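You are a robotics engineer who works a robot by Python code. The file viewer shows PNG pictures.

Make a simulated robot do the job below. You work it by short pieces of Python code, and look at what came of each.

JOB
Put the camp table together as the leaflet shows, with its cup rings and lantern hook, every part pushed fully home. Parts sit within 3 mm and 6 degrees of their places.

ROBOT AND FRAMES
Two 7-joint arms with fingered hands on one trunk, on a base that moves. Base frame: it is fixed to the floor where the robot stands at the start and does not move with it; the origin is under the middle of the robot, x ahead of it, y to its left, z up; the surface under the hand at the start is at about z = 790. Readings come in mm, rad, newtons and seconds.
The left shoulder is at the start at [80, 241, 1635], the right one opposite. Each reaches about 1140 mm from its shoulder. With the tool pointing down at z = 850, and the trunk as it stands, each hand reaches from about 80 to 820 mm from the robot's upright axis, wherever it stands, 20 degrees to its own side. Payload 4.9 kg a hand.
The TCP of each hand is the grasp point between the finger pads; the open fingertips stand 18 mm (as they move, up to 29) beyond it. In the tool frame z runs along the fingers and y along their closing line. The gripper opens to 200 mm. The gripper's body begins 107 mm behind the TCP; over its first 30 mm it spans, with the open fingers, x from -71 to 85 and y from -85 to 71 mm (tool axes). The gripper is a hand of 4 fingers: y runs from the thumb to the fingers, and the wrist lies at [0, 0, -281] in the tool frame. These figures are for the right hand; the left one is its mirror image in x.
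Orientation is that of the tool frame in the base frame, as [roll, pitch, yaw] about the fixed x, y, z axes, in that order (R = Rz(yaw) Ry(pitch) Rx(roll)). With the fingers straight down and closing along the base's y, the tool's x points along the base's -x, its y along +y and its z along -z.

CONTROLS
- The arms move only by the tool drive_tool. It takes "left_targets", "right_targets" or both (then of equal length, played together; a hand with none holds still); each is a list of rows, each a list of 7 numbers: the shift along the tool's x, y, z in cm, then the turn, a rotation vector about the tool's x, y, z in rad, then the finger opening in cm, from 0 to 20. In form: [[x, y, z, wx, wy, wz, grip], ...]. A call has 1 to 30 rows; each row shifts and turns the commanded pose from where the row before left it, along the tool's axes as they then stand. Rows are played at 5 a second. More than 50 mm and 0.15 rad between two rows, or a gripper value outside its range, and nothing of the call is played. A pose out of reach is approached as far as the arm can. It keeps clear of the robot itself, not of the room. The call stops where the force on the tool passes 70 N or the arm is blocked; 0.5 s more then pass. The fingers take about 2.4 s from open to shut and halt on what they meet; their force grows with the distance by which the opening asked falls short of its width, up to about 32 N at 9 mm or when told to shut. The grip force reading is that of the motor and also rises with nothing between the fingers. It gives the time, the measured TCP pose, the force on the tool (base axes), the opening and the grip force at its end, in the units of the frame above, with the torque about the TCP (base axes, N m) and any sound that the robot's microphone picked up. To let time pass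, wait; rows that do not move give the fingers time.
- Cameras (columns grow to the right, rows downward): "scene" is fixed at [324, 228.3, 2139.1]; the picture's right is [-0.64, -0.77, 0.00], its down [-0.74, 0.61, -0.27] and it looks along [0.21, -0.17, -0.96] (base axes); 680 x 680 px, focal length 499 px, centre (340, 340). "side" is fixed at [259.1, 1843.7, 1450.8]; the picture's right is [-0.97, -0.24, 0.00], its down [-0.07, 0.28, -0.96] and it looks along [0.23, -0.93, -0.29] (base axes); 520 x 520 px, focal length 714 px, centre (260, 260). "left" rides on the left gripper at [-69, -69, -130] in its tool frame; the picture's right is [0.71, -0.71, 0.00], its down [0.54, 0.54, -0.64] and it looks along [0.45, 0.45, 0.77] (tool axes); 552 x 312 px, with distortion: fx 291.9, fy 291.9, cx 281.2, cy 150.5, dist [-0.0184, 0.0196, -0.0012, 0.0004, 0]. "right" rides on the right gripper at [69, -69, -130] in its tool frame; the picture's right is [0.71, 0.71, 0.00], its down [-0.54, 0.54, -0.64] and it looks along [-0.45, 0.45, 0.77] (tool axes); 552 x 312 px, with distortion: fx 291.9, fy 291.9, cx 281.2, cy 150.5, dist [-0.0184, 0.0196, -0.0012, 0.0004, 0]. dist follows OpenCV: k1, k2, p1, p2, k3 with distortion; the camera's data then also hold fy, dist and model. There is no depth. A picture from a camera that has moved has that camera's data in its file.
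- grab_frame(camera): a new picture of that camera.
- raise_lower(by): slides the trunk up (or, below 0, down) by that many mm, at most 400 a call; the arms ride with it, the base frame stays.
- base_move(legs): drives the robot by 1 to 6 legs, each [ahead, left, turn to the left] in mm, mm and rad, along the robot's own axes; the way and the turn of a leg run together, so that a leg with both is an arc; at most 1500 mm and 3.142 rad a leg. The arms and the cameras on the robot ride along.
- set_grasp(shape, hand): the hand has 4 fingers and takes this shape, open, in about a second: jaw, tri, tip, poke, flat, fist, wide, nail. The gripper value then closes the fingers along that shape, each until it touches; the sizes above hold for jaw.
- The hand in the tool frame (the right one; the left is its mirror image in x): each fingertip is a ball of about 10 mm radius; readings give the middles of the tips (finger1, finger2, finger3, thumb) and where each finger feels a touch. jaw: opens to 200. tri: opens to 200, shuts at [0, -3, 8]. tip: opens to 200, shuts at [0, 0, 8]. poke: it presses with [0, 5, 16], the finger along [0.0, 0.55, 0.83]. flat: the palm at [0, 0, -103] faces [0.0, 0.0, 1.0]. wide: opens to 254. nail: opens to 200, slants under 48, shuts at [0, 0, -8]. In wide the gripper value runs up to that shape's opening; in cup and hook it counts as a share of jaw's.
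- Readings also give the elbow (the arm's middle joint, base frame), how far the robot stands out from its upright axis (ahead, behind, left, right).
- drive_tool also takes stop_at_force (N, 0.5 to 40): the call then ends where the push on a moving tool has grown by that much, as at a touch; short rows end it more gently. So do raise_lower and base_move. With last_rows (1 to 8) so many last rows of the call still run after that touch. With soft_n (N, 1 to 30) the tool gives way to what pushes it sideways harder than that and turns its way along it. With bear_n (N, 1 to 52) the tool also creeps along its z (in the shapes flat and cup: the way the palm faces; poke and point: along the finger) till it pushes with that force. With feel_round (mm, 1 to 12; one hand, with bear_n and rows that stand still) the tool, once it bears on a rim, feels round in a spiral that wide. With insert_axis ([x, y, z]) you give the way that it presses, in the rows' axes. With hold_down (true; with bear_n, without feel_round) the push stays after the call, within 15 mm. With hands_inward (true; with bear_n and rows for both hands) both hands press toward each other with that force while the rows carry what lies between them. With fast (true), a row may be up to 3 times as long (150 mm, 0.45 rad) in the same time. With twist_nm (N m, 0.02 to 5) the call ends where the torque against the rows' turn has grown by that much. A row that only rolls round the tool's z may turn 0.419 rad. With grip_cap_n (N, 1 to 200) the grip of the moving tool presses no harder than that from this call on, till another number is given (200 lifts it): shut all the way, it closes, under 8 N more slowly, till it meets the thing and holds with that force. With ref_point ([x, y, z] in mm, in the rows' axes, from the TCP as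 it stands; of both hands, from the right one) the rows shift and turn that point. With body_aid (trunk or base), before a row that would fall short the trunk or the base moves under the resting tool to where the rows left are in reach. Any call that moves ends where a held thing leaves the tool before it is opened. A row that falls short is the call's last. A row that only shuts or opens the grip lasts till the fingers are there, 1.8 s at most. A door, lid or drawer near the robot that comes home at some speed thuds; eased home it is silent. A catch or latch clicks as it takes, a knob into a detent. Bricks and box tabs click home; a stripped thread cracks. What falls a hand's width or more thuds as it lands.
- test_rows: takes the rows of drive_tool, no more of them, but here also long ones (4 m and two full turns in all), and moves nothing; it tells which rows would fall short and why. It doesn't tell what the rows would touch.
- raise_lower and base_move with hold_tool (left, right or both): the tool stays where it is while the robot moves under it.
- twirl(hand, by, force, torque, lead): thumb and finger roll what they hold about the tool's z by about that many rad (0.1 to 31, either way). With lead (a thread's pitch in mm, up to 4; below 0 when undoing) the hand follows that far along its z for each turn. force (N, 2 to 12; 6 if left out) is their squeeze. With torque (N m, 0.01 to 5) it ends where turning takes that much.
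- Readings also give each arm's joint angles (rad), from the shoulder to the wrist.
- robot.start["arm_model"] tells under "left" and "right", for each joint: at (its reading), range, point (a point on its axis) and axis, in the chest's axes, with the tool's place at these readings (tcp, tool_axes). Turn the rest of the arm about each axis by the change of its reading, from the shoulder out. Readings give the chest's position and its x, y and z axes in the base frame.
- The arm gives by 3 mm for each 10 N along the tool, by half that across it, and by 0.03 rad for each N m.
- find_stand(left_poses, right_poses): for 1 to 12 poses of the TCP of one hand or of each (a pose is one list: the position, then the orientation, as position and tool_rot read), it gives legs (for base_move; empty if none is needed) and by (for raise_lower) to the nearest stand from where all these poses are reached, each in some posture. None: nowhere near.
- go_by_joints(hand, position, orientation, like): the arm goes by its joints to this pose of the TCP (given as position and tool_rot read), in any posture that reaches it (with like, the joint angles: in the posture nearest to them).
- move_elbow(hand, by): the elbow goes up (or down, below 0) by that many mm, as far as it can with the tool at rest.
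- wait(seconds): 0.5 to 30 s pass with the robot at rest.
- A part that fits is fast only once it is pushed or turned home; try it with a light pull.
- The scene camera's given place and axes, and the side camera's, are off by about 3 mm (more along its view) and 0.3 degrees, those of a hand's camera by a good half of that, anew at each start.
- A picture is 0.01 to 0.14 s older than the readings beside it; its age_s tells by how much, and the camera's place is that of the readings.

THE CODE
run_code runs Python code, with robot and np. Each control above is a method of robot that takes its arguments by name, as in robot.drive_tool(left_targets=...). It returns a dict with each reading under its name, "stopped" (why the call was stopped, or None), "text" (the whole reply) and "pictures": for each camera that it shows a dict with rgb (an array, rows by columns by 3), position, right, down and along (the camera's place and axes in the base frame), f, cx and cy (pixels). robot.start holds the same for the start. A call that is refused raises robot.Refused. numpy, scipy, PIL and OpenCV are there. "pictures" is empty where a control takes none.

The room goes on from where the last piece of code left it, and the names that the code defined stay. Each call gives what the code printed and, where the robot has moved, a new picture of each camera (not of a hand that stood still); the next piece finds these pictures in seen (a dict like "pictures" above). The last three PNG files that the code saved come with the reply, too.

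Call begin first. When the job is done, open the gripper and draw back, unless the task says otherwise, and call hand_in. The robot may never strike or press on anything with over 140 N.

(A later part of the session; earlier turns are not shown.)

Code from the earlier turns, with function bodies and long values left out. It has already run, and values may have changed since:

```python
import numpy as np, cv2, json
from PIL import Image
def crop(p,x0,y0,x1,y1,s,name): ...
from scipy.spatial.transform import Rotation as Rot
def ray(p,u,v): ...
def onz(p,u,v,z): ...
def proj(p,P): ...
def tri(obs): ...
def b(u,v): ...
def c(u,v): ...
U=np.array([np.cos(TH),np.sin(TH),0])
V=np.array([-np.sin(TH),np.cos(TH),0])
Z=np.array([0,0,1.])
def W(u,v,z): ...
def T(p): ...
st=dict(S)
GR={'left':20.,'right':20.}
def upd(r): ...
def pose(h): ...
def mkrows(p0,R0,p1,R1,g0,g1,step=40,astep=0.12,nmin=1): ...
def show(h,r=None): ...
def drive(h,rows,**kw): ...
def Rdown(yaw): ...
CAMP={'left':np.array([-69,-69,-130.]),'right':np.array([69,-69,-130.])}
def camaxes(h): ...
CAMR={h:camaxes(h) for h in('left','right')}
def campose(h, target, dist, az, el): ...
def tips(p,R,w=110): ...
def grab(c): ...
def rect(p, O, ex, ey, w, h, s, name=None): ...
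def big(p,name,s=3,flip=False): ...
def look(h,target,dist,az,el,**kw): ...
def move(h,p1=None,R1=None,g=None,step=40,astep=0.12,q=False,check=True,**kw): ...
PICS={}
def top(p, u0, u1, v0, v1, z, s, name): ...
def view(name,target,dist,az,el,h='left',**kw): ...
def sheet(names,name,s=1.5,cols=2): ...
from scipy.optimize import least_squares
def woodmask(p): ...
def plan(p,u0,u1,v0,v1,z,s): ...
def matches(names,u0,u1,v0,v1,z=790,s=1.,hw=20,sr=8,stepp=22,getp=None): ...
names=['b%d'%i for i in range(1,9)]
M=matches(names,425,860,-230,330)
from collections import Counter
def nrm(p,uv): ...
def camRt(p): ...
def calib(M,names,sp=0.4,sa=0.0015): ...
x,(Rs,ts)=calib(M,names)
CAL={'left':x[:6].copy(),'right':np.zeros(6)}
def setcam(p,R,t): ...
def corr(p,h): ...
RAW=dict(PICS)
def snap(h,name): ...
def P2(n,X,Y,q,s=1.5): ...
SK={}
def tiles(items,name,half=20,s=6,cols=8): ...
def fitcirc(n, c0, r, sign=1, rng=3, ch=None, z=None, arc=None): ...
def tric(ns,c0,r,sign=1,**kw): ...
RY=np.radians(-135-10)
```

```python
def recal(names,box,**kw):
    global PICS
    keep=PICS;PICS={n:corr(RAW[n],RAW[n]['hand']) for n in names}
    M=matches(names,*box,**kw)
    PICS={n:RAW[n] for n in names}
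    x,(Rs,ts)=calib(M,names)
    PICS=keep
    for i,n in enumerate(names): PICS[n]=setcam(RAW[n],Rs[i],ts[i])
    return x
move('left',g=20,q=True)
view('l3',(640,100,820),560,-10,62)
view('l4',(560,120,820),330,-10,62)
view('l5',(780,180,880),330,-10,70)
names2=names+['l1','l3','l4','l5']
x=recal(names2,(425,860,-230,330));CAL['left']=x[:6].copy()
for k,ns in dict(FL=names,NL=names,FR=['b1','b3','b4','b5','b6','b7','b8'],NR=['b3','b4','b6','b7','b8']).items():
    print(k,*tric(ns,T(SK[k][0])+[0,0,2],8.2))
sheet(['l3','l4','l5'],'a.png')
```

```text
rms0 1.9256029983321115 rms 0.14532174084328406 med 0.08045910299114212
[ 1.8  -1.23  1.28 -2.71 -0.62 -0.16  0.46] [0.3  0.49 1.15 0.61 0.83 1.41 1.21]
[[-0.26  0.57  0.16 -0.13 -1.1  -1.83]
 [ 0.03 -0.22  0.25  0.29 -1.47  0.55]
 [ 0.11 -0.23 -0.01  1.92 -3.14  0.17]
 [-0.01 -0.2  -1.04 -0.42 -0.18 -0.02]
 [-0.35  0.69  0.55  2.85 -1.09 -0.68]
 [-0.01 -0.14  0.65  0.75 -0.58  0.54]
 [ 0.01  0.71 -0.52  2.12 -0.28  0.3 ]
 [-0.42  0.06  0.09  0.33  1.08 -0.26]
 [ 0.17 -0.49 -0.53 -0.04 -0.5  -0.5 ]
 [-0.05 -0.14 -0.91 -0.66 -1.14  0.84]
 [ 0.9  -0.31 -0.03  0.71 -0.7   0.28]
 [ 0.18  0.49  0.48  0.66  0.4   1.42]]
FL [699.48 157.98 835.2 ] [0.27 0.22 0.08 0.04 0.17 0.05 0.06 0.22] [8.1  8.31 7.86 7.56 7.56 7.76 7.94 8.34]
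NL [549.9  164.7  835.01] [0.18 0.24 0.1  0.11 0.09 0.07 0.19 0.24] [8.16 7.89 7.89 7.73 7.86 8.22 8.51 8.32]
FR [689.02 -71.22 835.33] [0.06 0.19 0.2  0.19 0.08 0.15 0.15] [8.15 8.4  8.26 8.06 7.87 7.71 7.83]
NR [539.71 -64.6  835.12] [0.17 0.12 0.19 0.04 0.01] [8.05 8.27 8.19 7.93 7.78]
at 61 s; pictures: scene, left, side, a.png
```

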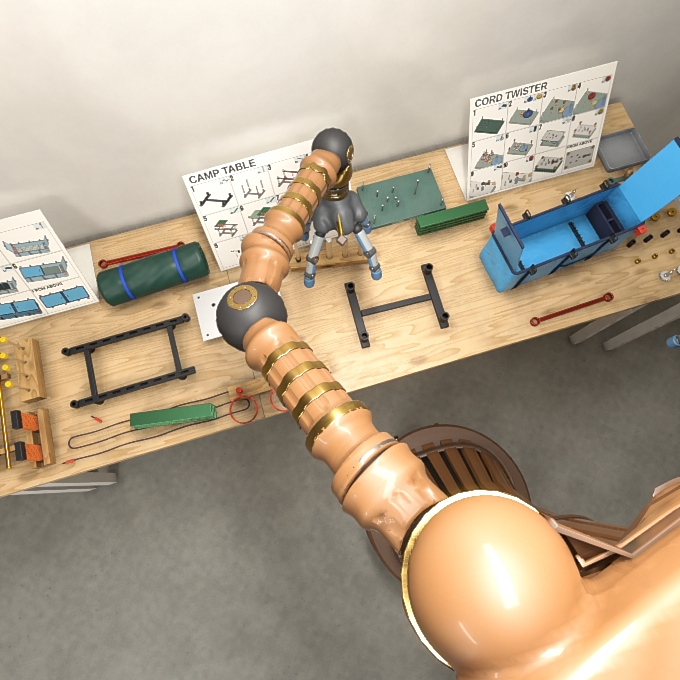

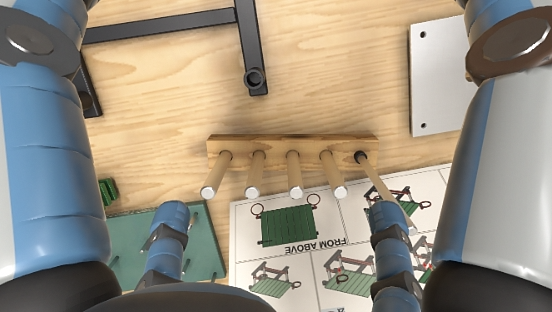

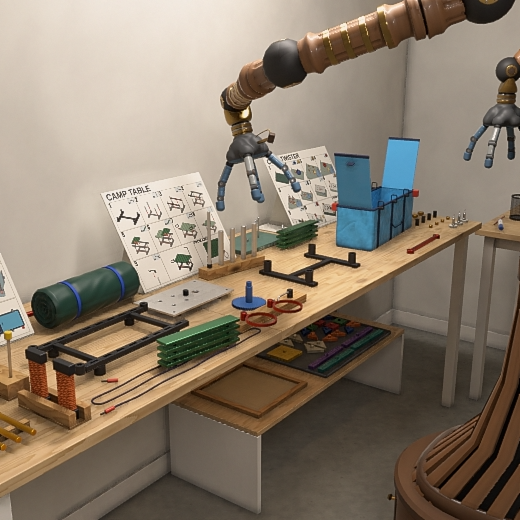

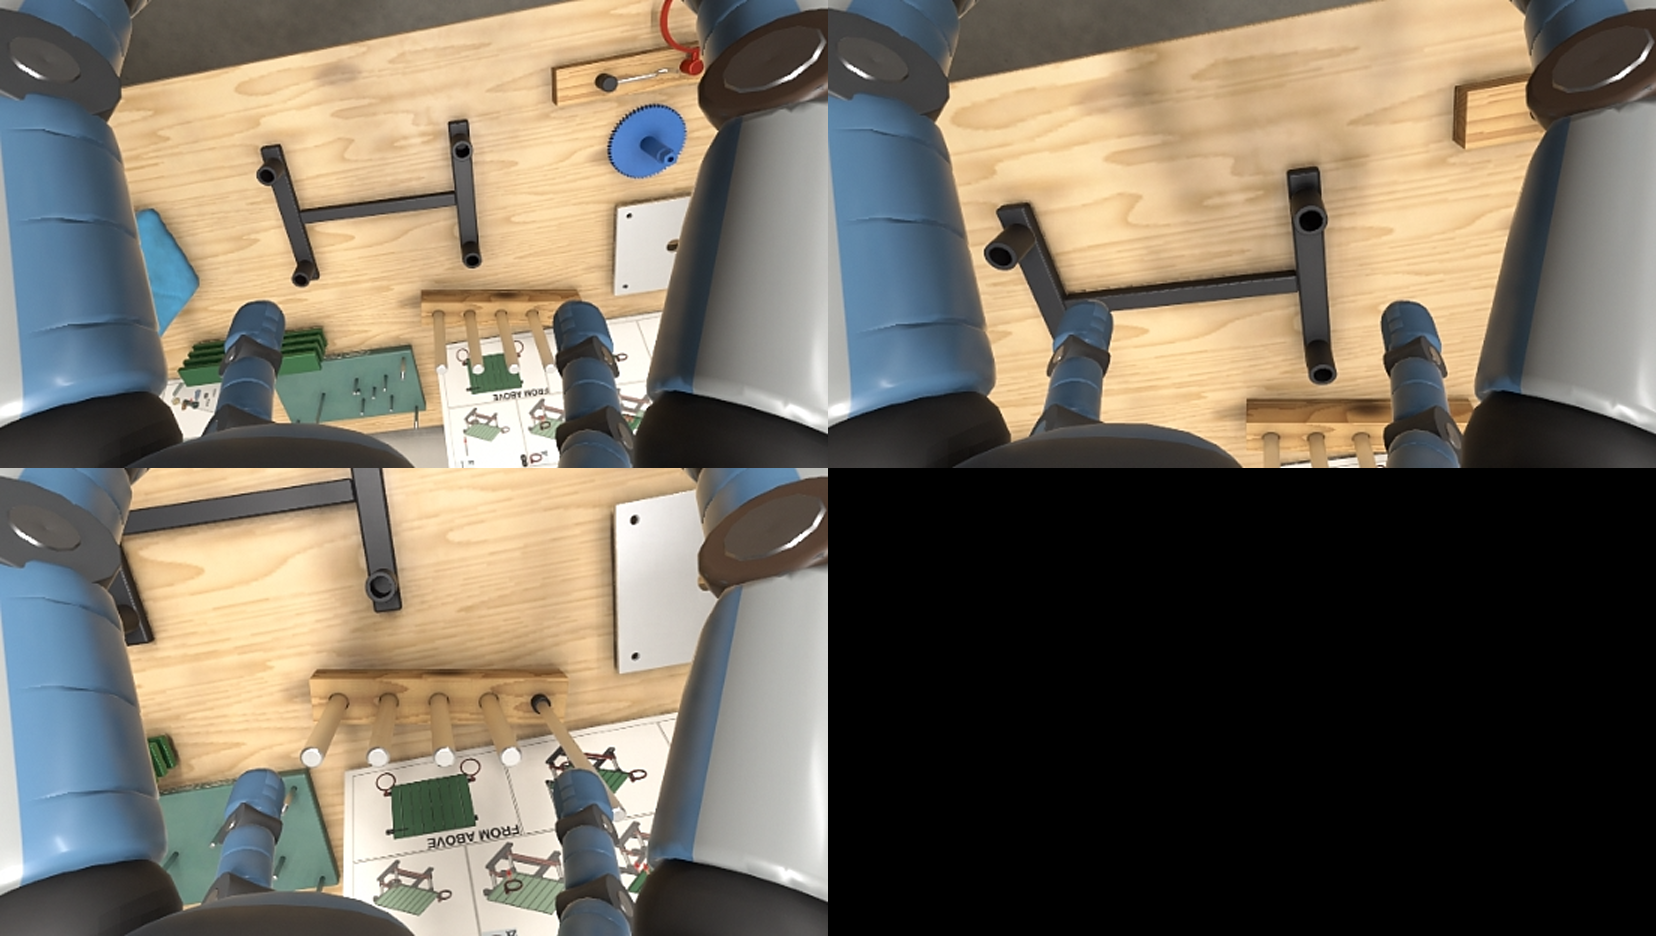

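```python
SOCK=dict(FL=np.array([699.55,158.1,835.]),NL=np.array([549.8,164.85,835.]),FR=np.array([689.15,-71.4,835.]),NR=np.array([539.5,-64.7,835.]))
def P3(n,X,Y,s=3): return (PICS[n],(X+.5)/s-.5,(Y+.5)/s-.5)
LEG=[]
white=lambda im:np.sqrt(im[...,2]+4)
for a,b_,c_ in zip([(718,315),(849,315),(979,314),(1109,312)],[(506,176),(446,187),(385,197),(325,208)],[(311,757),(378,757),(444,757),(510,757)]):
    X,e=tri([P3('l1',*a),P2('b2',*b_,0),P2('l5',*c_,2)])
    r_=tric(['l1','b2','l5'],T(X),7,-1,ch=white,rng=2)
    print(T(X),np.array(e),*r_);LEG.append(r_[0])
print('pole',T(tri([P3('l1',1316,430),P2('b2',225,218,0)])[0]))
print('rack corner',T(tri([P3('l1',684,143),P2('b3',1107,140,1),P2('b8',597,631,2)])[0]))
tiles([(n,L) for L in LEG for n in ['l1','b2','l5','b3']]+[(n,[L[0],L[1],820]) for L in LEG for n in ['l1','b2','l5','b3']],'a.png',s=5)
```

```text
[792.71  98.51 923.76] [0.33 0.15 0.37] [792.75  99.03 924.9 ] [0.15 0.14 0.24] [6.7  6.75 6.71]
[800.08 143.13 924.78] [0.33 0.32 0.35] [800.43 143.06 924.88] [0.19 0.09 0.25] [6.59 6.73 6.52]
[808.34 187.3  923.84] [0.52 0.1  0.45] [808.24 187.25 924.43] [0.37 0.16 0.24] [6.52 6.78 6.58]
[815.65 231.43 924.18] [0.97 0.23 0.82] [815.73 231.52 924.21] [0.54 0.23 0.35] [6.32 6.49 6.51]
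pole [823.17 275.82 989.39]
rack corner [763.07  83.76 834.95]
at 61 s; pictures: a.png
```

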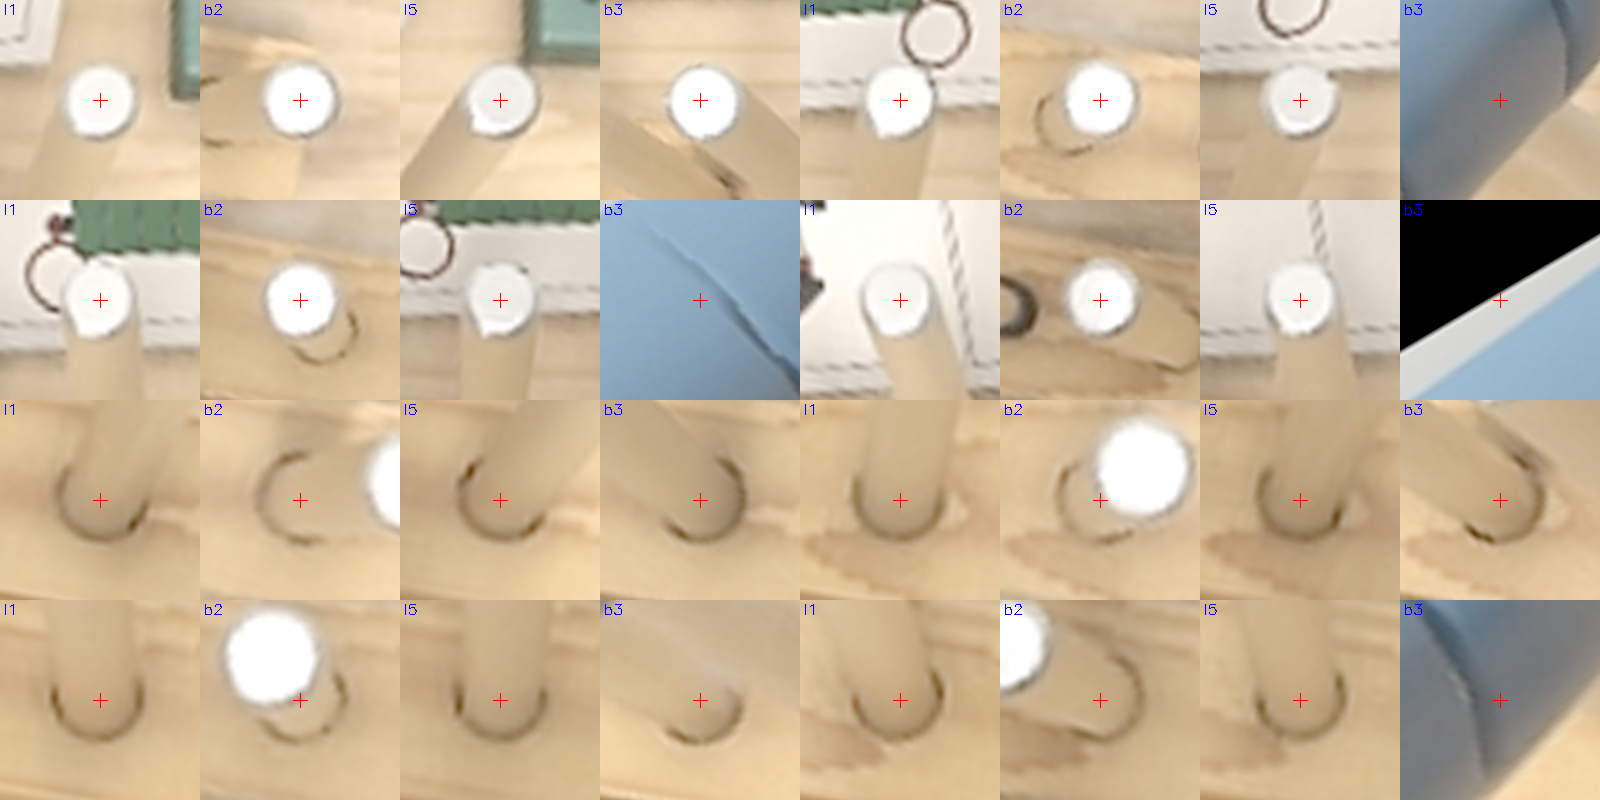

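```python
def err(h,p,R):
    p0,R0=pose(h);return np.linalg.norm(p-p0),np.linalg.norm(Rot.from_matrix(R0.T@R).as_rotvec())
def go(h,p,R=None,tol=0.7,atol=0.004,n=3,**kw):
    p=np.array(p,float)
    if R is None: R=pose(h)[1]
    r=move(h,p,R,q=True,**kw)
    for i in range(n):
        if r['stopped']: break
        e,a=err(h,p,R)
        if e<tol and a<atol: break
        r=move(h,p,R,q=True)
    show(h);return r
def grip(h,g,n=2,**kw):
    GR[h]=g
    r=drive(h,[[0,0,0,0,0,0,g]]*n,**kw);show(h);print('   tips',st[h+'_fingertips'],[l for l in r['text'].split('\n') if 'touch' in l]);return r
RL=Rdown(np.radians(-145))
L=LEG[0]
move('left',W(L[0]-20,L[1],1060),RL,g=4.2)
go('left',W(L[0],L[1],965),RL)
go('left',W(L[0],L[1],905),RL,step=15,stop_at_force=6)
```

```text
left t 62.4 uvz [ 771.86  100.51 1065.2 ] z-axis [0.009, 0.002, -1.0] y-axis [0.568, -0.823, 0.004] F [-0.46 -0.19 -0.7 ] M [-0.01 -0.01  0.04] w 142.9 gf 0.2  
left t 65.6 uvz [795.47  99.   964.9 ] z-axis [0.003, -0.0, -1.0] y-axis [0.568, -0.823, 0.002] F [0.74 0.31 0.2 ] M [-0.01 -0.01 -0.01] w 41.9 gf 0.0  
left t 70.4 uvz [791.49  99.72 903.6 ] z-axis [0.005, 0.003, -1.0] y-axis [0.577, -0.817, 0.001] F [ 0.07 -0.95 -0.6 ] M [-0.02  0.04  0.02] w 41.9 gf 0.1
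at 70 s; pictures: scene, left, side
```

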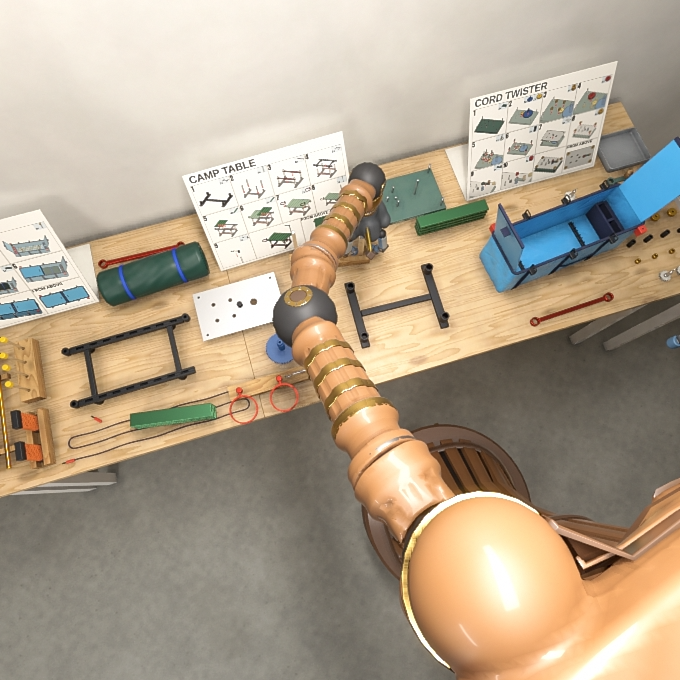

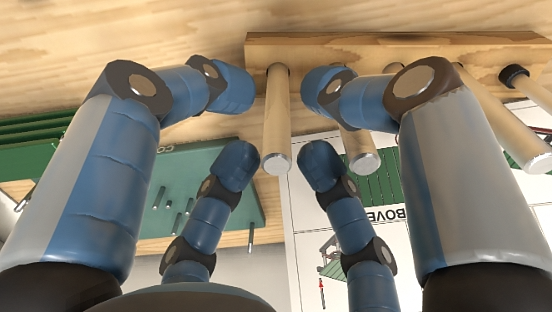

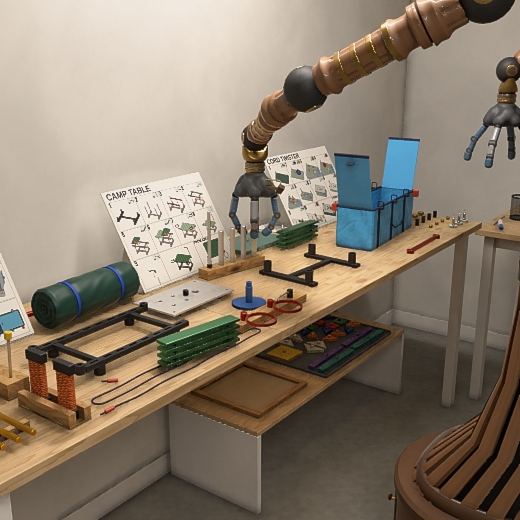

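```python
move('left',W(L[0],L[1],970),RL)
def rel(h,d,w=(0,0,0),n=1,tail=0,**kw):
    # shift d (uvz mm), turn w (uvz rad), as n rows
    p,R=pose(h);rows=mkrows(p,R,p+W(*d),Rot.from_rotvec(W(*w)).as_matrix()@R,GR[h],GR[h],45,0.14,n)
    return drive(h,rows+[[0,0,0,0,0,0,GR[h]]]*tail,**kw)
def perr(h,p,R):
    p0,R0=pose(h);return T(p0-p),T(Rot.from_matrix(R0@R.T).as_rotvec())*1000
pt=W(L[0],L[1],970)
print('start',*perr('left',pt,RL))
for d in [(0,0,0),(0,0,0),(1,0,0),(1,0,0),(1,0,0),(-1,0,0),(-1,0,0),(-1,0,0),(0,1,0),(0,1,0),(0,-1,0),(0,-1,0),(0,0,1),(0,0,-1),(0,0,0)]:
    r=rel('left',d);print(d,r['time'],*perr('left',pt,RL),st['chest position'])
r=upd(robot.wait(seconds=1));print('wait',*perr('left',pt,RL))
r=upd(robot.wait(seconds=1));print('wait',*perr('left',pt,RL))
```

```text
left t 71.3 uvz [792.42  98.27 971.9 ] z-axis [-0.001, -0.004, -1.0] y-axis [0.567, -0.824, 0.003] F [0.07 0.35 0.  ] M [ 0.04  0.02 -0.04] w 41.9 gf 0.2  
start [-0.33 -0.76  1.9 ] [-3.84  0.99 -7.86]
(0, 0, 0) 71.6 [ 0.01 -0.29  2.4 ] [-3.34  3.77 -7.86] [3.9, -4.3, 1553.5]
(0, 0, 0) 71.9 [-0.02 -0.2   2.4 ] [-3.34  3.77 -7.86] [3.6, -4.1, 1553.5]
(1, 0, 0) 72.4 [ 2.04 -0.2   1.1 ] [-3.34  3.77 -7.86] [3.7, -4.1, 1553.5]
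(1, 0, 0) 72.7 [ 2.84 -1.6   1.1 ] [-3.34  3.77 -7.86] [3.7, -4.2, 1553.5]
(1, 0, 0) 73.3 [4.43 0.04 1.5 ] [-3.34  3.77 -7.86] [3.7, -4.2, 1553.5]
(-1, 0, 0) 73.7 [ 2.82 -0.53  1.3 ] [-3.34  3.77 -7.86] [3.7, -4.2, 1553.4]
(-1, 0, 0) 74.3 [ 1.42 -0.03  2.5 ] [-3.34  3.77 -7.86] [3.7, -4.3, 1553.5]
(-1, 0, 0) 74.8 [-0.43 -0.26  2.2 ] [-3.34  3.77 -7.86] [3.7, -4.2, 1553.5]
(0, 1, 0) 75.3 [2.08 1.77 2.2 ] [-3.34  3.77 -7.86] [3.7, -4.2, 1553.5]
(0, 1, 0) 75.6 [1.93 1.6  2.2 ] [-3.34  3.77 -7.86] [3.7, -4.1, 1553.5]
(0, -1, 0) 75.9 [1.97 1.5  2.1 ] [-3.34  3.77 -7.86] [3.7, -4.2, 1553.5]
(0, -1, 0) 76.3 [ 1.33 -0.07  1.6 ] [-3.34  3.77 -7.86] [3.7, -4.1, 1553.5]
(0, 0, 1) 76.9 [ 1.09 -0.27  2.2 ] [-3.34  3.77 -7.86] [3.7, -4.3, 1553.5]
(0, 0, -1) 77.2 [ 1.05 -0.18  2.2 ] [-3.34  3.77 -7.86] [3.7, -4.2, 1553.5]
(0, 0, 0) 77.5 [ 1.09 -0.27  2.1 ] [-3.34  3.77 -7.86] [3.7, -4.2, 1553.5]
wait [ 1.05 -0.18  2.2 ] [-3.34  3.77 -7.86]
wait [ 1.05 -0.18  2.2 ] [-3.34  3.77 -7.86]
at 80 s; pictures: scene, left, side
```

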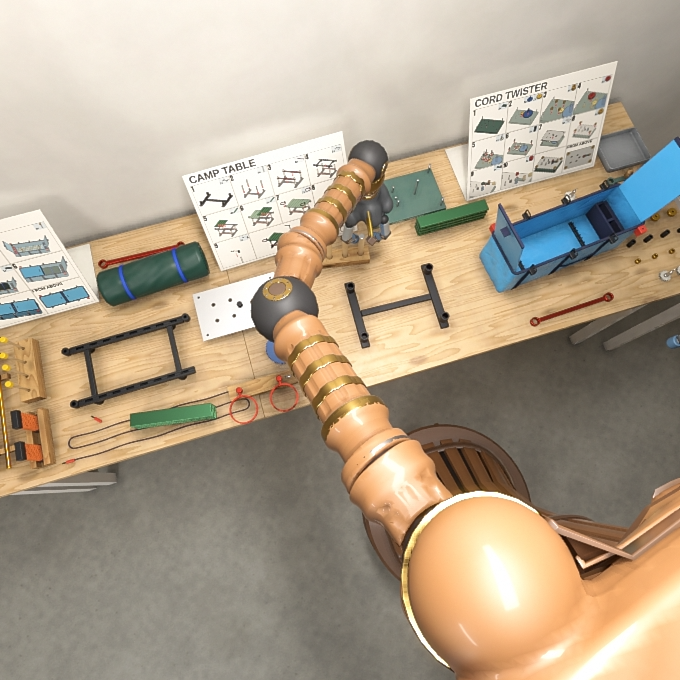

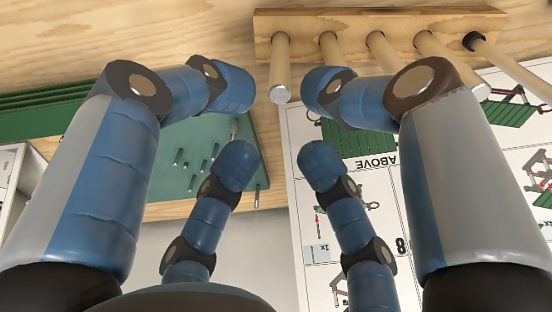

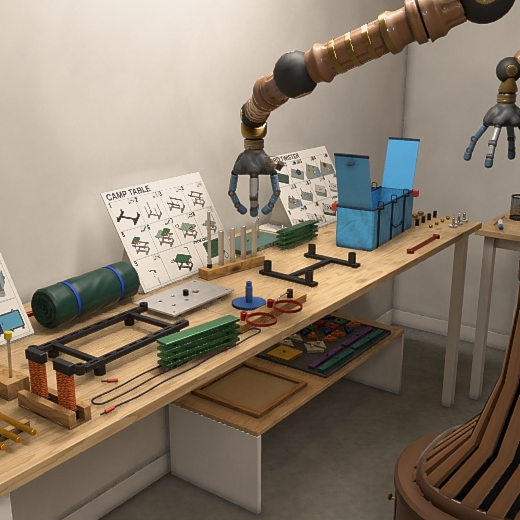

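```python
log=[]
for i in range(8):
    a=np.random.randn(3);a=a/np.linalg.norm(a)*0.08
    d=np.random.randn(3)*0.6;d[2]=-abs(d[2])-0.5
    rows=[[*d,0,0,0,4.2],[0,0,0,*a,4.2],[0,0,0,*(-a),4.2],[*(-d),0,0,0,4.2]]
    r=drive('left',[[float(x) for x in row] for row in rows]);e1=perr('left',pt,RL)
    r=drive('left',[[0,0,0,0,0,0,4.2]]*2)
    p=grab('left');p0,R0=pose('left');Rc,tc=camRt(p)
    g=cv2.cvtColor(np.asarray(p['rgb']).astype(np.uint8),cv2.COLOR_RGB2GRAY).astype(np.float32)
    if i==0: g0=g;pp0=p
    sh=[]
    for (y0,y1,x0,x1) in [(5,55,250,500),(80,130,455,550),(170,290,270,300)]:
        w_=np.eye(2,3,dtype=np.float32)
        _,w_=cv2.findTransformECC(g0[y0:y1,x0:x1],g[y0:y1,x0:x1],w_,cv2.MOTION_TRANSLATION,(3,50,1e-5),None,3);sh.append(w_[:,2])
    X=W(800,150,820)
    print(*e1,'|',*perr('left',pt,RL),'cam in tool',R0.T@(tc-p0),'img',np.ravel(sh),'pred',(proj(p,X)-proj(pp0,X))[0])
```

```text
[0.45 0.22 0.6 ] [-1.06  0.48 -5.86] | [0.51 0.35 0.6 ] [-1.06  0.48 -5.86] cam in tool [ -70.09  -69.14 -130.37] img [ 0. -0.  0.  0.  0. -0.] pred [0. 0.]
[ 0.64 -0.24  1.  ] [-4.42  1.79 -1.86] | [-0.36  0.09  1.4 ] [-5.24  1.22 -1.86] cam in tool [ -69.7   -68.52 -128.67] img [ 0.31  0.34  0.04  0.59 -0.21 -0.06] pred [0.48 1.15]
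[-0.47 -0.17  1.5 ] [ 3.52  1.23 -3.86] | [-0.43 -0.26  1.5 ] [ 3.02 -1.55 -3.86] cam in tool [ -68.52  -67.12 -129.5 ] img [-0.93  0.2  -1.52 -0.2  -0.42 -0.1 ] pred [ 0.57 -1.05]
[ 0.52 -2.03  1.2 ] [ 2.37  2.88 -3.87] | [ 0.57 -0.06  1.2 ] [ 1.88  0.09 -3.86] cam in tool [ -70.24  -68.46 -128.66] img [-0.08  1.11 -0.81  0.56  0.39  0.11] pred [0.47 0.75]
[-0.51  1.22  1.3 ] [-0.98  4.19 -3.87] | [-0.5   0.69  0.8 ] [-0.98  4.19 -5.87] cam in tool [ -68.37  -68.27 -129.32] img [-0.37  0.87 -0.25  0.55 -0.05  0.89] pred [-0.62  1.33]
[-0.11 -0.78  0.2 ] [-4.91 -1.    2.14] | [-0.16 -0.91  0.2 ] [-4.58 -3.21  2.13] cam in tool [ -68.39  -67.6  -131.08] img [ 1.15  0.26  0.63  1.04 -0.15 -0.32] pred [ 2.4  -0.63]
[ 2.24 -0.44  1.8 ] [ 0.98  3.12 -3.87] | [ 2.45 -0.68  1.8 ] [ 2.13  1.48 -3.87] cam in tool [ -69.63  -69.14 -128.82] img [-0.37 -0.86 -0.16 -0.8  -0.22 -0.01] pred [ 0.06 -2.44]
[0.67 0.74 1.3 ] [ 0.49  0.34 -2.87] | [ 0.18 -0.44  1.2 ] [-0.66  1.98 -2.87] cam in tool [ -69.04  -69.71 -127.72] img [0.28 1.11 0.23 1.01 0.13 0.41] pred [0.52 0.6 ]
at 94 s; pictures: scene, side
```

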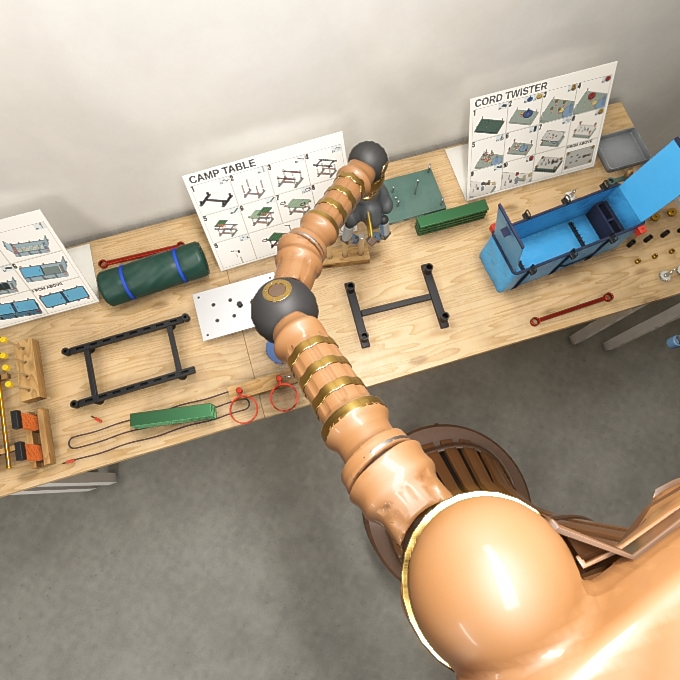

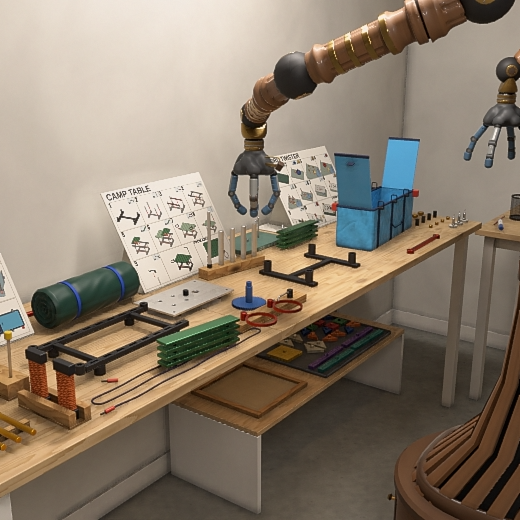

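```python
def rawpose(h): return np.array(st[h+'_position'],float),Rot.from_euler('xyz',st[h+'_tool_rot']).as_matrix()
EK={}
def skew(v): return np.array([[0,-v[2],v[1]],[v[2],0,-v[0]],[-v[1],v[0],0]])
def ekreset(h):
    p,R=rawpose(h);EK[h]=dict(p=p,R=R,P=np.diag([.8**2]*3+[.003**2]*3),last=p.copy())
def ekmeas(h,p,R,sp=.8,sa=.003):
    e=EK[h];y=np.r_[p-e['p'],Rot.from_matrix(R@e['R'].T).as_rotvec()]
    Rm=np.diag([sp**2]*3+[sa**2]*3);Sx=e['P']+Rm
    if y@np.linalg.solve(Sx,y)>30: e['P']=e['P']+np.diag(y**2);Sx=e['P']+Rm
    K=e['P']@np.linalg.inv(Sx);d=K@y
    e['p']=e['p']+d[:3];e['R']=Rot.from_rotvec(d[3:]).as_matrix()@e['R'];e['P']=(np.eye(6)-K)@e['P']
def ekstep(h,rows,r,kw):
    e=EK[h]
    for row in rows:
        D=e['R']@np.array(row[:3])*10;e['p']=e['p']+D;e['R']=e['R']@Rot.from_rotvec(row[3:6]).as_matrix()
        F=np.eye(6);F[:3,3:]=-skew(D);a=np.linalg.norm(row[3:6])
        e['P']=F@e['P']@F.T+np.diag([(.003*np.linalg.norm(D))**2+(1.5*a)**2]*3+[(3e-6*np.linalg.norm(D))**2+(.004*a)**2]*3)
    e['P']=e['P']+np.diag([.08**2]*3+[.0002**2]*3)
    if r['stopped'] or 'out of reach' in r['text'] or any(k in kw for k in('bear_n','soft_n','ref_point','body_aid')):
        e['P']=e['P']+np.diag([1e4]*3+[.004**2 if not('soft_n' in kw or 'out of reach' in r['text'] or any(np.any(x[3:6]) and np.linalg.norm(x[3:6])>.004 for x in rows)) else .1]*3);e['last']=e['last']+9
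    p,R=rawpose(h)
    if np.linalg.norm(p-e['last'])>.35:
        f=max(0,np.linalg.norm(st[h+'_ft_force'])-1.5);m=max(0,np.linalg.norm(st[h+'_torque'])-.05)
        ekmeas(h,p,R,.8+.3*f,.003+.03*m+.0003*f);e['last']=p.copy()
def pose(h): return EK[h]['p'].copy(),EK[h]['R'].copy()
def drive(h,rows,**kw):
    r=None
    for i in range(0,len(rows),30):
        rr=[[float(x) for x in row] for row in rows[i:i+30]]
        r=upd(robot.drive_tool(**{h+'_targets':rr},**kw));ekstep(h,rr,r,kw)
        if r['stopped']: break
    return r
def show(h,r=None):
    p,R=rawpose(h);pe,Re=pose(h)
    print(h,'t',st['time'],'uvz',T(p),'est',T(pe),'zax',np.round(T(Re[:,2]),3).tolist(),'yaw %.1f'%np.degrees(np.arctan2(-T(Re[:,1])[0],T(Re[:,1])[1])),'F',T(st[h+'_ft_force']),'M',T(st[h+'_torque']),'w',st[h+'_gripper_width'],'gf',st[h+'_finger_force'],'STOP:' if st['stopped'] else '',st['stopped'] or '')
    known=('time','left_','right_','trunk travel','robot x','stands out','chest ','stopped')
    for l in st['text'].split('\n'):
        if not l.startswith(known) or 'touch' in l.split(':')[0]: print('     >',l)
def go(h,p,R=None,n=1,**kw):
    p=np.array(p,float)
    if R is None: R=pose(h)[1]
    r=move(h,p,R,q=True,**kw)
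    for i in range(n):
        if r['stopped']: return r
        e,a=err(h,p,R)
        if e<.3 and a<.0015: break
        r=move(h,p,R,q=True)
    show(h);return r
def snap(h,name):
    p=dict(grab(h));p['tcp'],p['R']=pose(h);p['hand']=h
    f=np.linalg.norm(st[h+'_ft_force'])
    Rc,tc=camRt(p);pr,Rr=rawpose(h);pe,Re=pose(h)
    # blend the camera's own reading, the tool reading and the filtered pose
    Rs_=[Rc,Rr@CAMR[h],Re@CAMR[h]];ts_=[tc,pr+Rr@CAMP[h],pe+Re@CAMP[h]]
    w=np.array([.4,.1,.5]) if f<3 and np.linalg.norm(pe-pr)<3 else np.array([.6,.4,0])
    p=setcam(p,Rot.from_matrix(np.array(Rs_)).mean(weights=w).as_matrix(),w@np.array(ts_))
    RAW[name]=p;PICS[name]=corr(p,h);return PICS[name]
ekreset('left');ekreset('right')
go('left',W(L[0],L[1],960),RL);go('left',W(L[0],L[1],945),RL)
go('left',W(L[0],L[1],905),RL,step=15)
snap('left','g1');print(fitcirc('g1',L,7,-1,ch=white,rng=3),L)
r=grip('left',0,3,grip_cap_n=25)
snap('left','g2');print(fitcirc('g2',L,7,-1,ch=white,rng=3))
print(r['text'])
```

```text
left t 95.1 uvz [791.43  99.59 959.  ] est [792.3   99.21 959.66] zax [-0.0, -0.001, -1.0] yaw -145.1 F [ 0.73 -0.45 -0.2 ] M [ 0.01 -0.01  0.02] w 41.9 gf 0.0  
     > left joints allow a turn about the tool's z of: [2.793, -3.316]
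left t 96.2 uvz [794.35  98.31 945.6 ] est [793.09  98.87 945.13] zax [-0.0, -0.0, -1.0] yaw -144.9 F [-0.01 -0.76  0.5 ] M [-0.01 -0.03 -0.03] w 41.9 gf 0.1  
     > left joints allow a turn about the tool's z of: [2.793, -3.316]
left t 97.3 uvz [792.95  98.81 904.5 ] est [792.77  98.99 904.91] zax [-0.0, 0.0, -1.0] yaw -144.9 F [0.05 0.67 0.3 ] M [-0.03 -0.02 -0.02] w 41.9 gf 0.1  
     > left joints allow a turn about the tool's z of: [2.618, -3.316]
(array([793.04,  97.52, 924.9 ]), np.float64(6.489875601722389), np.float64(1.3076777458190918)) [792.75  99.03 924.9 ]
left t 99.3 uvz [792.91  98.9  904.4 ] est [792.77  98.99 904.91] zax [-0.0, 0.0, -1.0] yaw -144.9 F [-0.62  0.71 -0.3 ] M [0.01 0.04 0.02] w 5.8 gf 25.6  
     > left_touch: [[-7.8, 1.3, 8.2], [0.3, 11.5, 8.4], [7.5, 1.1, 7.9], [-0.5, -4.8, 8.9]]
     > left joints allow a turn about the tool's z of: [2.618, -3.316]
   tips [[-14.0, 0.0, 8.8], [-0.1, 17.0, 8.5], [13.3, -0.2, 8.1], [0.0, -10.5, 9.9]] ['left_touch: [[-7.8, 1.3, 8.2], [0.3, 11.5, 8.4], [7.5, 1.1, 7.9], [-0.5, -4.8, 8.9]]']
(array([795.  ,  95.32, 924.9 ]), np.float64(6.442222517012073), np.float64(1.5398973226547241))
time: 99.3
left_position: [769.7, -214.6, 904.4]
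left_tool_rot: [3.141, 0.002, 0.22]
left_ft_force: [-0.3, 0.9, -0.3]
left_mean force: [0.03, -0.17, 0.42]
left_torque: [0.02, 0.03, 0.02]
left_gripper_width: 5.8
left_finger_force: 25.6
left_shape: jaw
left_fingertips: [[-14.0, 0.0, 8.8], [-0.1, 17.0, 8.5], [13.3, -0.2, 8.1], [0.0, -10.5, 9.9]]
left_touch: [[-7.8, 1.3, 8.2], [0.3, 11.5, 8.4], [7.5, 1.1, 7.9], [-0.5, -4.8, 8.9]]
left_joint angles: [0.304, 1.101, -1.686, 0.911, 1.251, -1.201, -0.255]
left_elbow: [560.4, 113.8, 1349.2]
right_position: [35.7, -620.1, 1089.9]
right_tool_rot: [3.141, -0.002, 2.737]
right_ft_force: [0.4, 0.3, -0.7]
right_mean force: [-0.09, -0.23, -0.27]
right_torque: [-0.02, 0.0, 0.01]
right_gripper_width: 200.0
right_finger_force: 0.1
right_shape: jaw
right_fingertips: [[108.9, -0.2, 7.7], [-0.2, 109.3, 8.0], [-109.7, -0.5, 7.5], [0.3, -109.7, 8.2]]
right_joint angles: [1.866, 1.843, -2.295, 2.351, 1.225, -0.871, -1.061]
right_elbow: [-277.4, -611.5, 1648.8]
left joints allow a turn about the tool's z of: [2.618, -3.316]
trunk travel left (down, up): [-572.0, 268.0]
robot x, y, heading: [4.2, 2.9, -0.401]
stands out: [864.0, 300.0, 396.0, 744.0]
chest position: [4.4, -5.6, 1554.4]
chest axes: [[0.9207, -0.3903, -0.0034], [0.3903, 0.9207, 0.002], [0.0024, -0.0032, 1.0]]
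at 99 s; pictures: scene, left, side
```

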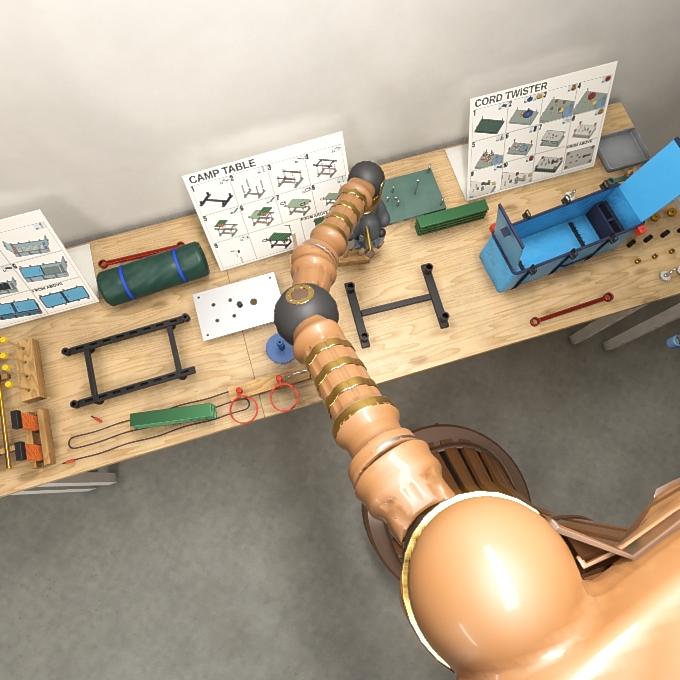

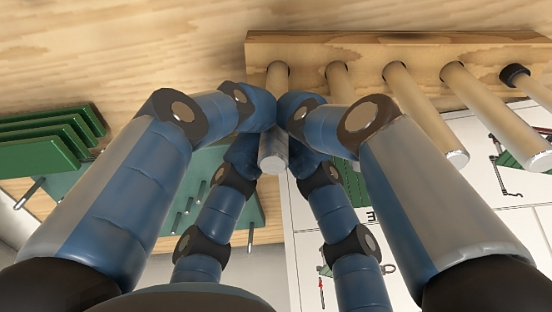

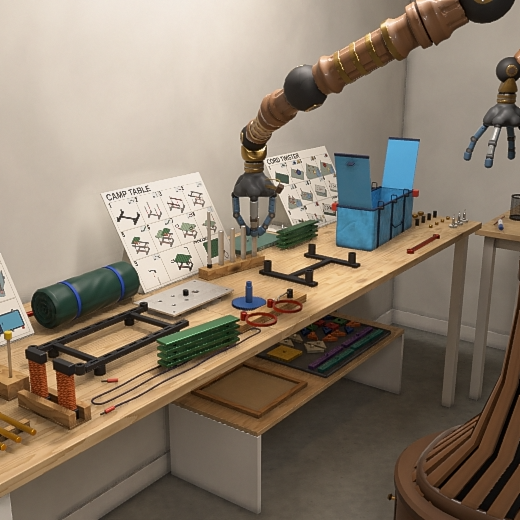

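```python
def show(h,r=None):
    p,R=rawpose(h);pe,Re=pose(h)
    print(h,'t',st['time'],'uvz',T(p),'est',T(pe),'zax',np.round(T(Re[:,2]),3).tolist(),'yaw %.1f'%np.degrees(np.arctan2(-T(Re[:,1])[0],T(Re[:,1])[1])),'F',T(st[h+'_ft_force']),'M',T(st[h+'_torque']),'w',st[h+'_gripper_width'],'gf',st[h+'_finger_force'],'STOP:' if st['stopped'] else '',st['stopped'] or '')
    known=('time','left_','right_','trunk travel','robot x','stands out','chest ','stopped','left joints allow','right joints allow')
    for l in st['text'].split('\n'):
        if not l.startswith(known) or l.startswith((h+'_touch',h+'_mean')): print('     >',l)
def grip(h,g,n=2,**kw):
    GR[h]=g
    r=drive(h,[[0,0,0,0,0,0,g]]*n,**kw);show(h);print('     tips',st[h+'_fingertips']);return r
def align(a,b):
    a=a/np.linalg.norm(a);b=b/np.linalg.norm(b);c_=np.cross(a,b);s=np.linalg.norm(c_)
    return Rot.from_rotvec(c_/max(s,1e-12)*np.arctan2(s,a@b)).as_matrix()
p,R=pose('left');foot=W(L[0],L[1],797);topp=W(795.1,95.4,924.9)
dR=align(topp-foot,Z)
go('left',foot+dR@(p-foot),dR@R,n=0)
p,R=pose('left')
move('left',p+Z*35,R,step=8,stop_at_force=8)
move('left',p+Z*75,R,step=20)
snap('left','g3');crop(PICS['g3'],200,0,360,200,6,'a.png')
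```

```text
left t 100.1 uvz [792.67 101.3  906.2 ] est [791.13 101.93 905.08] zax [0.018, -0.028, -0.999] yaw -145.0 F [-0.11 -0.26  0.  ] M [ 0.01  0.02 -0.03] w 5.8 gf 25.3  
     > left_touch: [[-7.7, 1.3, 8.2], [-0.4, 10.5, 8.3], [7.8, 1.4, 8.1], [0.7, -4.8, 9.2]]
left t 102.0 uvz [790.12 101.96 939.3 ] est [790.97 101.94 939.96] zax [0.018, -0.027, -0.999] yaw -145.0 F [ 0.19 -0.46 -0.4 ] M [-0.02  0.01  0.  ] w 5.8 gf 25.0  
     > left_touch: [[-7.8, 2.2, 7.4], [-0.1, 10.9, 9.2], [7.8, 1.9, 7.5], [-0.2, -5.3, 9.4]]
left t 103.1 uvz [790.53 102.79 980.5 ] est [791.04 102.05 980.15] zax [0.018, -0.027, -0.999] yaw -145.0 F [ 0.16 -0.91  0.1 ] M [0.01 0.01 0.02] w 5.8 gf 24.9  
     > left_touch: [[-8.2, 2.4, 8.3], [0.8, 10.4, 9.0], [7.2, 2.0, 7.1], [0.5, -4.9, 9.0]]
at 103 s; pictures: scene, left, side, a.png
```

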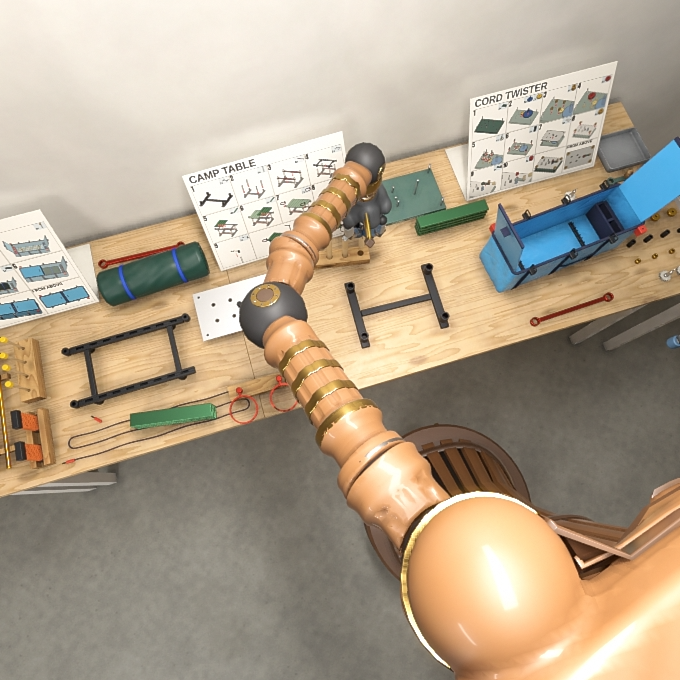

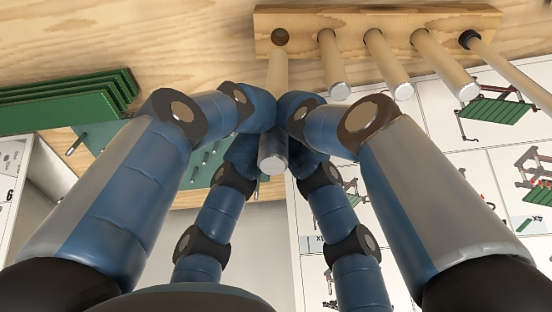

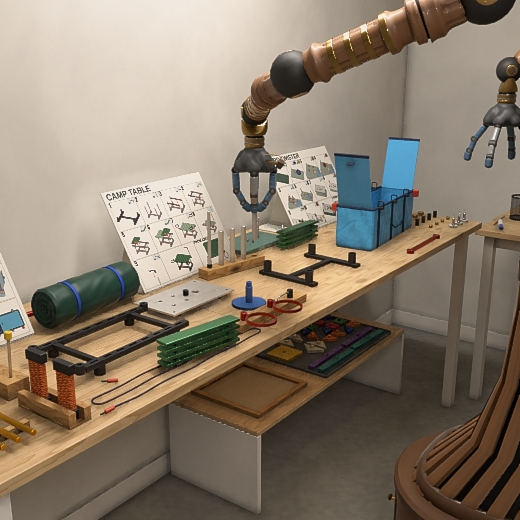

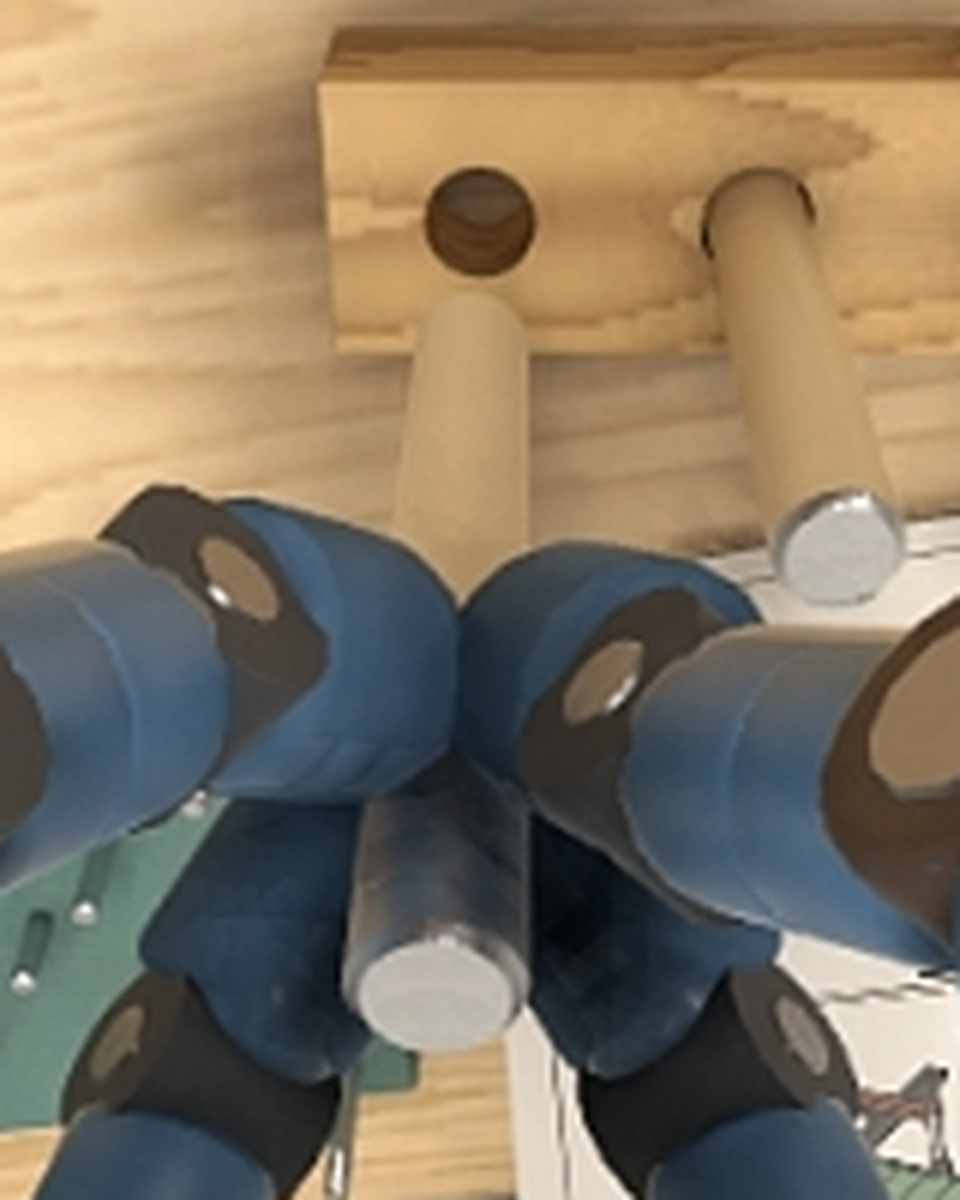

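```python
def circ(c,r,ax=None,n=48):
    ax=Z if ax is None else ax/np.linalg.norm(ax)
    a=np.cross(ax,U if abs(ax@U)<.9 else V);a/=np.linalg.norm(a);b_=np.cross(ax,a);t=np.linspace(0,2*np.pi,n)
    return np.array(c)+r*(np.outer(np.cos(t),a)+np.outer(np.sin(t),b_))
def overlay(n,curves,box,s,name,gamma=1.):
    p=PICS[n] if isinstance(n,str) else n;x0,y0,x1,y1=box
    im=np.array(Image.fromarray(np.asarray(p['rgb']).astype(np.uint8)).crop(box).resize(((x1-x0)*s,(y1-y0)*s),Image.BICUBIC))
    im=np.ascontiguousarray((255*(im/255.)**gamma).astype(np.uint8))
    cols=[(255,0,0),(0,255,0),(0,200,255),(255,0,255),(255,255,0)]
    for i,cv in enumerate(curves):
        q=(proj(p,cv)-[x0,y0]+.5)*s-.5
        cv2.polylines(im,[np.round(q*16).astype(np.int32)],False,cols[i%5],1,cv2.LINE_AA,4)
    if name: Image.fromarray(im).save(name)
    return im
p,R=pose('left')
legtop=R.T@(W(L[0],L[1],924.9+75.1)-p);legax=R.T@(-Z)
RLEG=R.copy()
def legcurves(h='left',ln=130):
    p,R=pose(h);t=p+R@legtop;a=R@legax
    return [circ(t,6.5,a),circ(t+a*(ln-1.5),8,a)]
overlay('g3',legcurves()+[circ(W(L[0],L[1],820),9)],(220,10,340,190),6,'a.png')
s=SOCK['FR']
def legpose(s,zbot,ln=130): return W(s[0],s[1],zbot+ln)-RLEG@legtop
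move('left',legpose(s,875),RLEG)
go('left',legpose(s,850),RLEG)
snap('left','g4');overlay('g4',legcurves()+[circ(W(*s),8.2),circ(W(*s),12)],(230,10,330,110),9,'b.png')
```

```text
left t 104.6 uvz [686.18 -69.93 986.1 ] est [687.1  -68.69 985.27] zax [0.019, -0.027, -0.999] yaw -145.0 F [ 0.55 -0.53  0.2 ] M [0.   0.02 0.02] w 5.3 gf 24.9  
     > left_touch: [[-7.5, 1.4, 8.6], [-0.6, 11.7, 9.7], [8.3, 2.0, 8.0], [0.4, -4.9, 8.9]]
left t 105.3 uvz [687.75 -68.51 961.3 ] est [687.46 -68.39 960.35] zax [0.018, -0.027, -0.999] yaw -145.0 F [ 0.31 -0.74 -0.1 ] M [-0.01  0.02 -0.02] w 5.3 gf 25.1  
     > left_touch: [[-7.6, 1.9, 8.1], [0.4, 11.4, 9.1], [8.1, 2.4, 8.3], [0.7, -3.8, 9.0]]
at 105 s; pictures: scene, left, side, a.png, b.png
```

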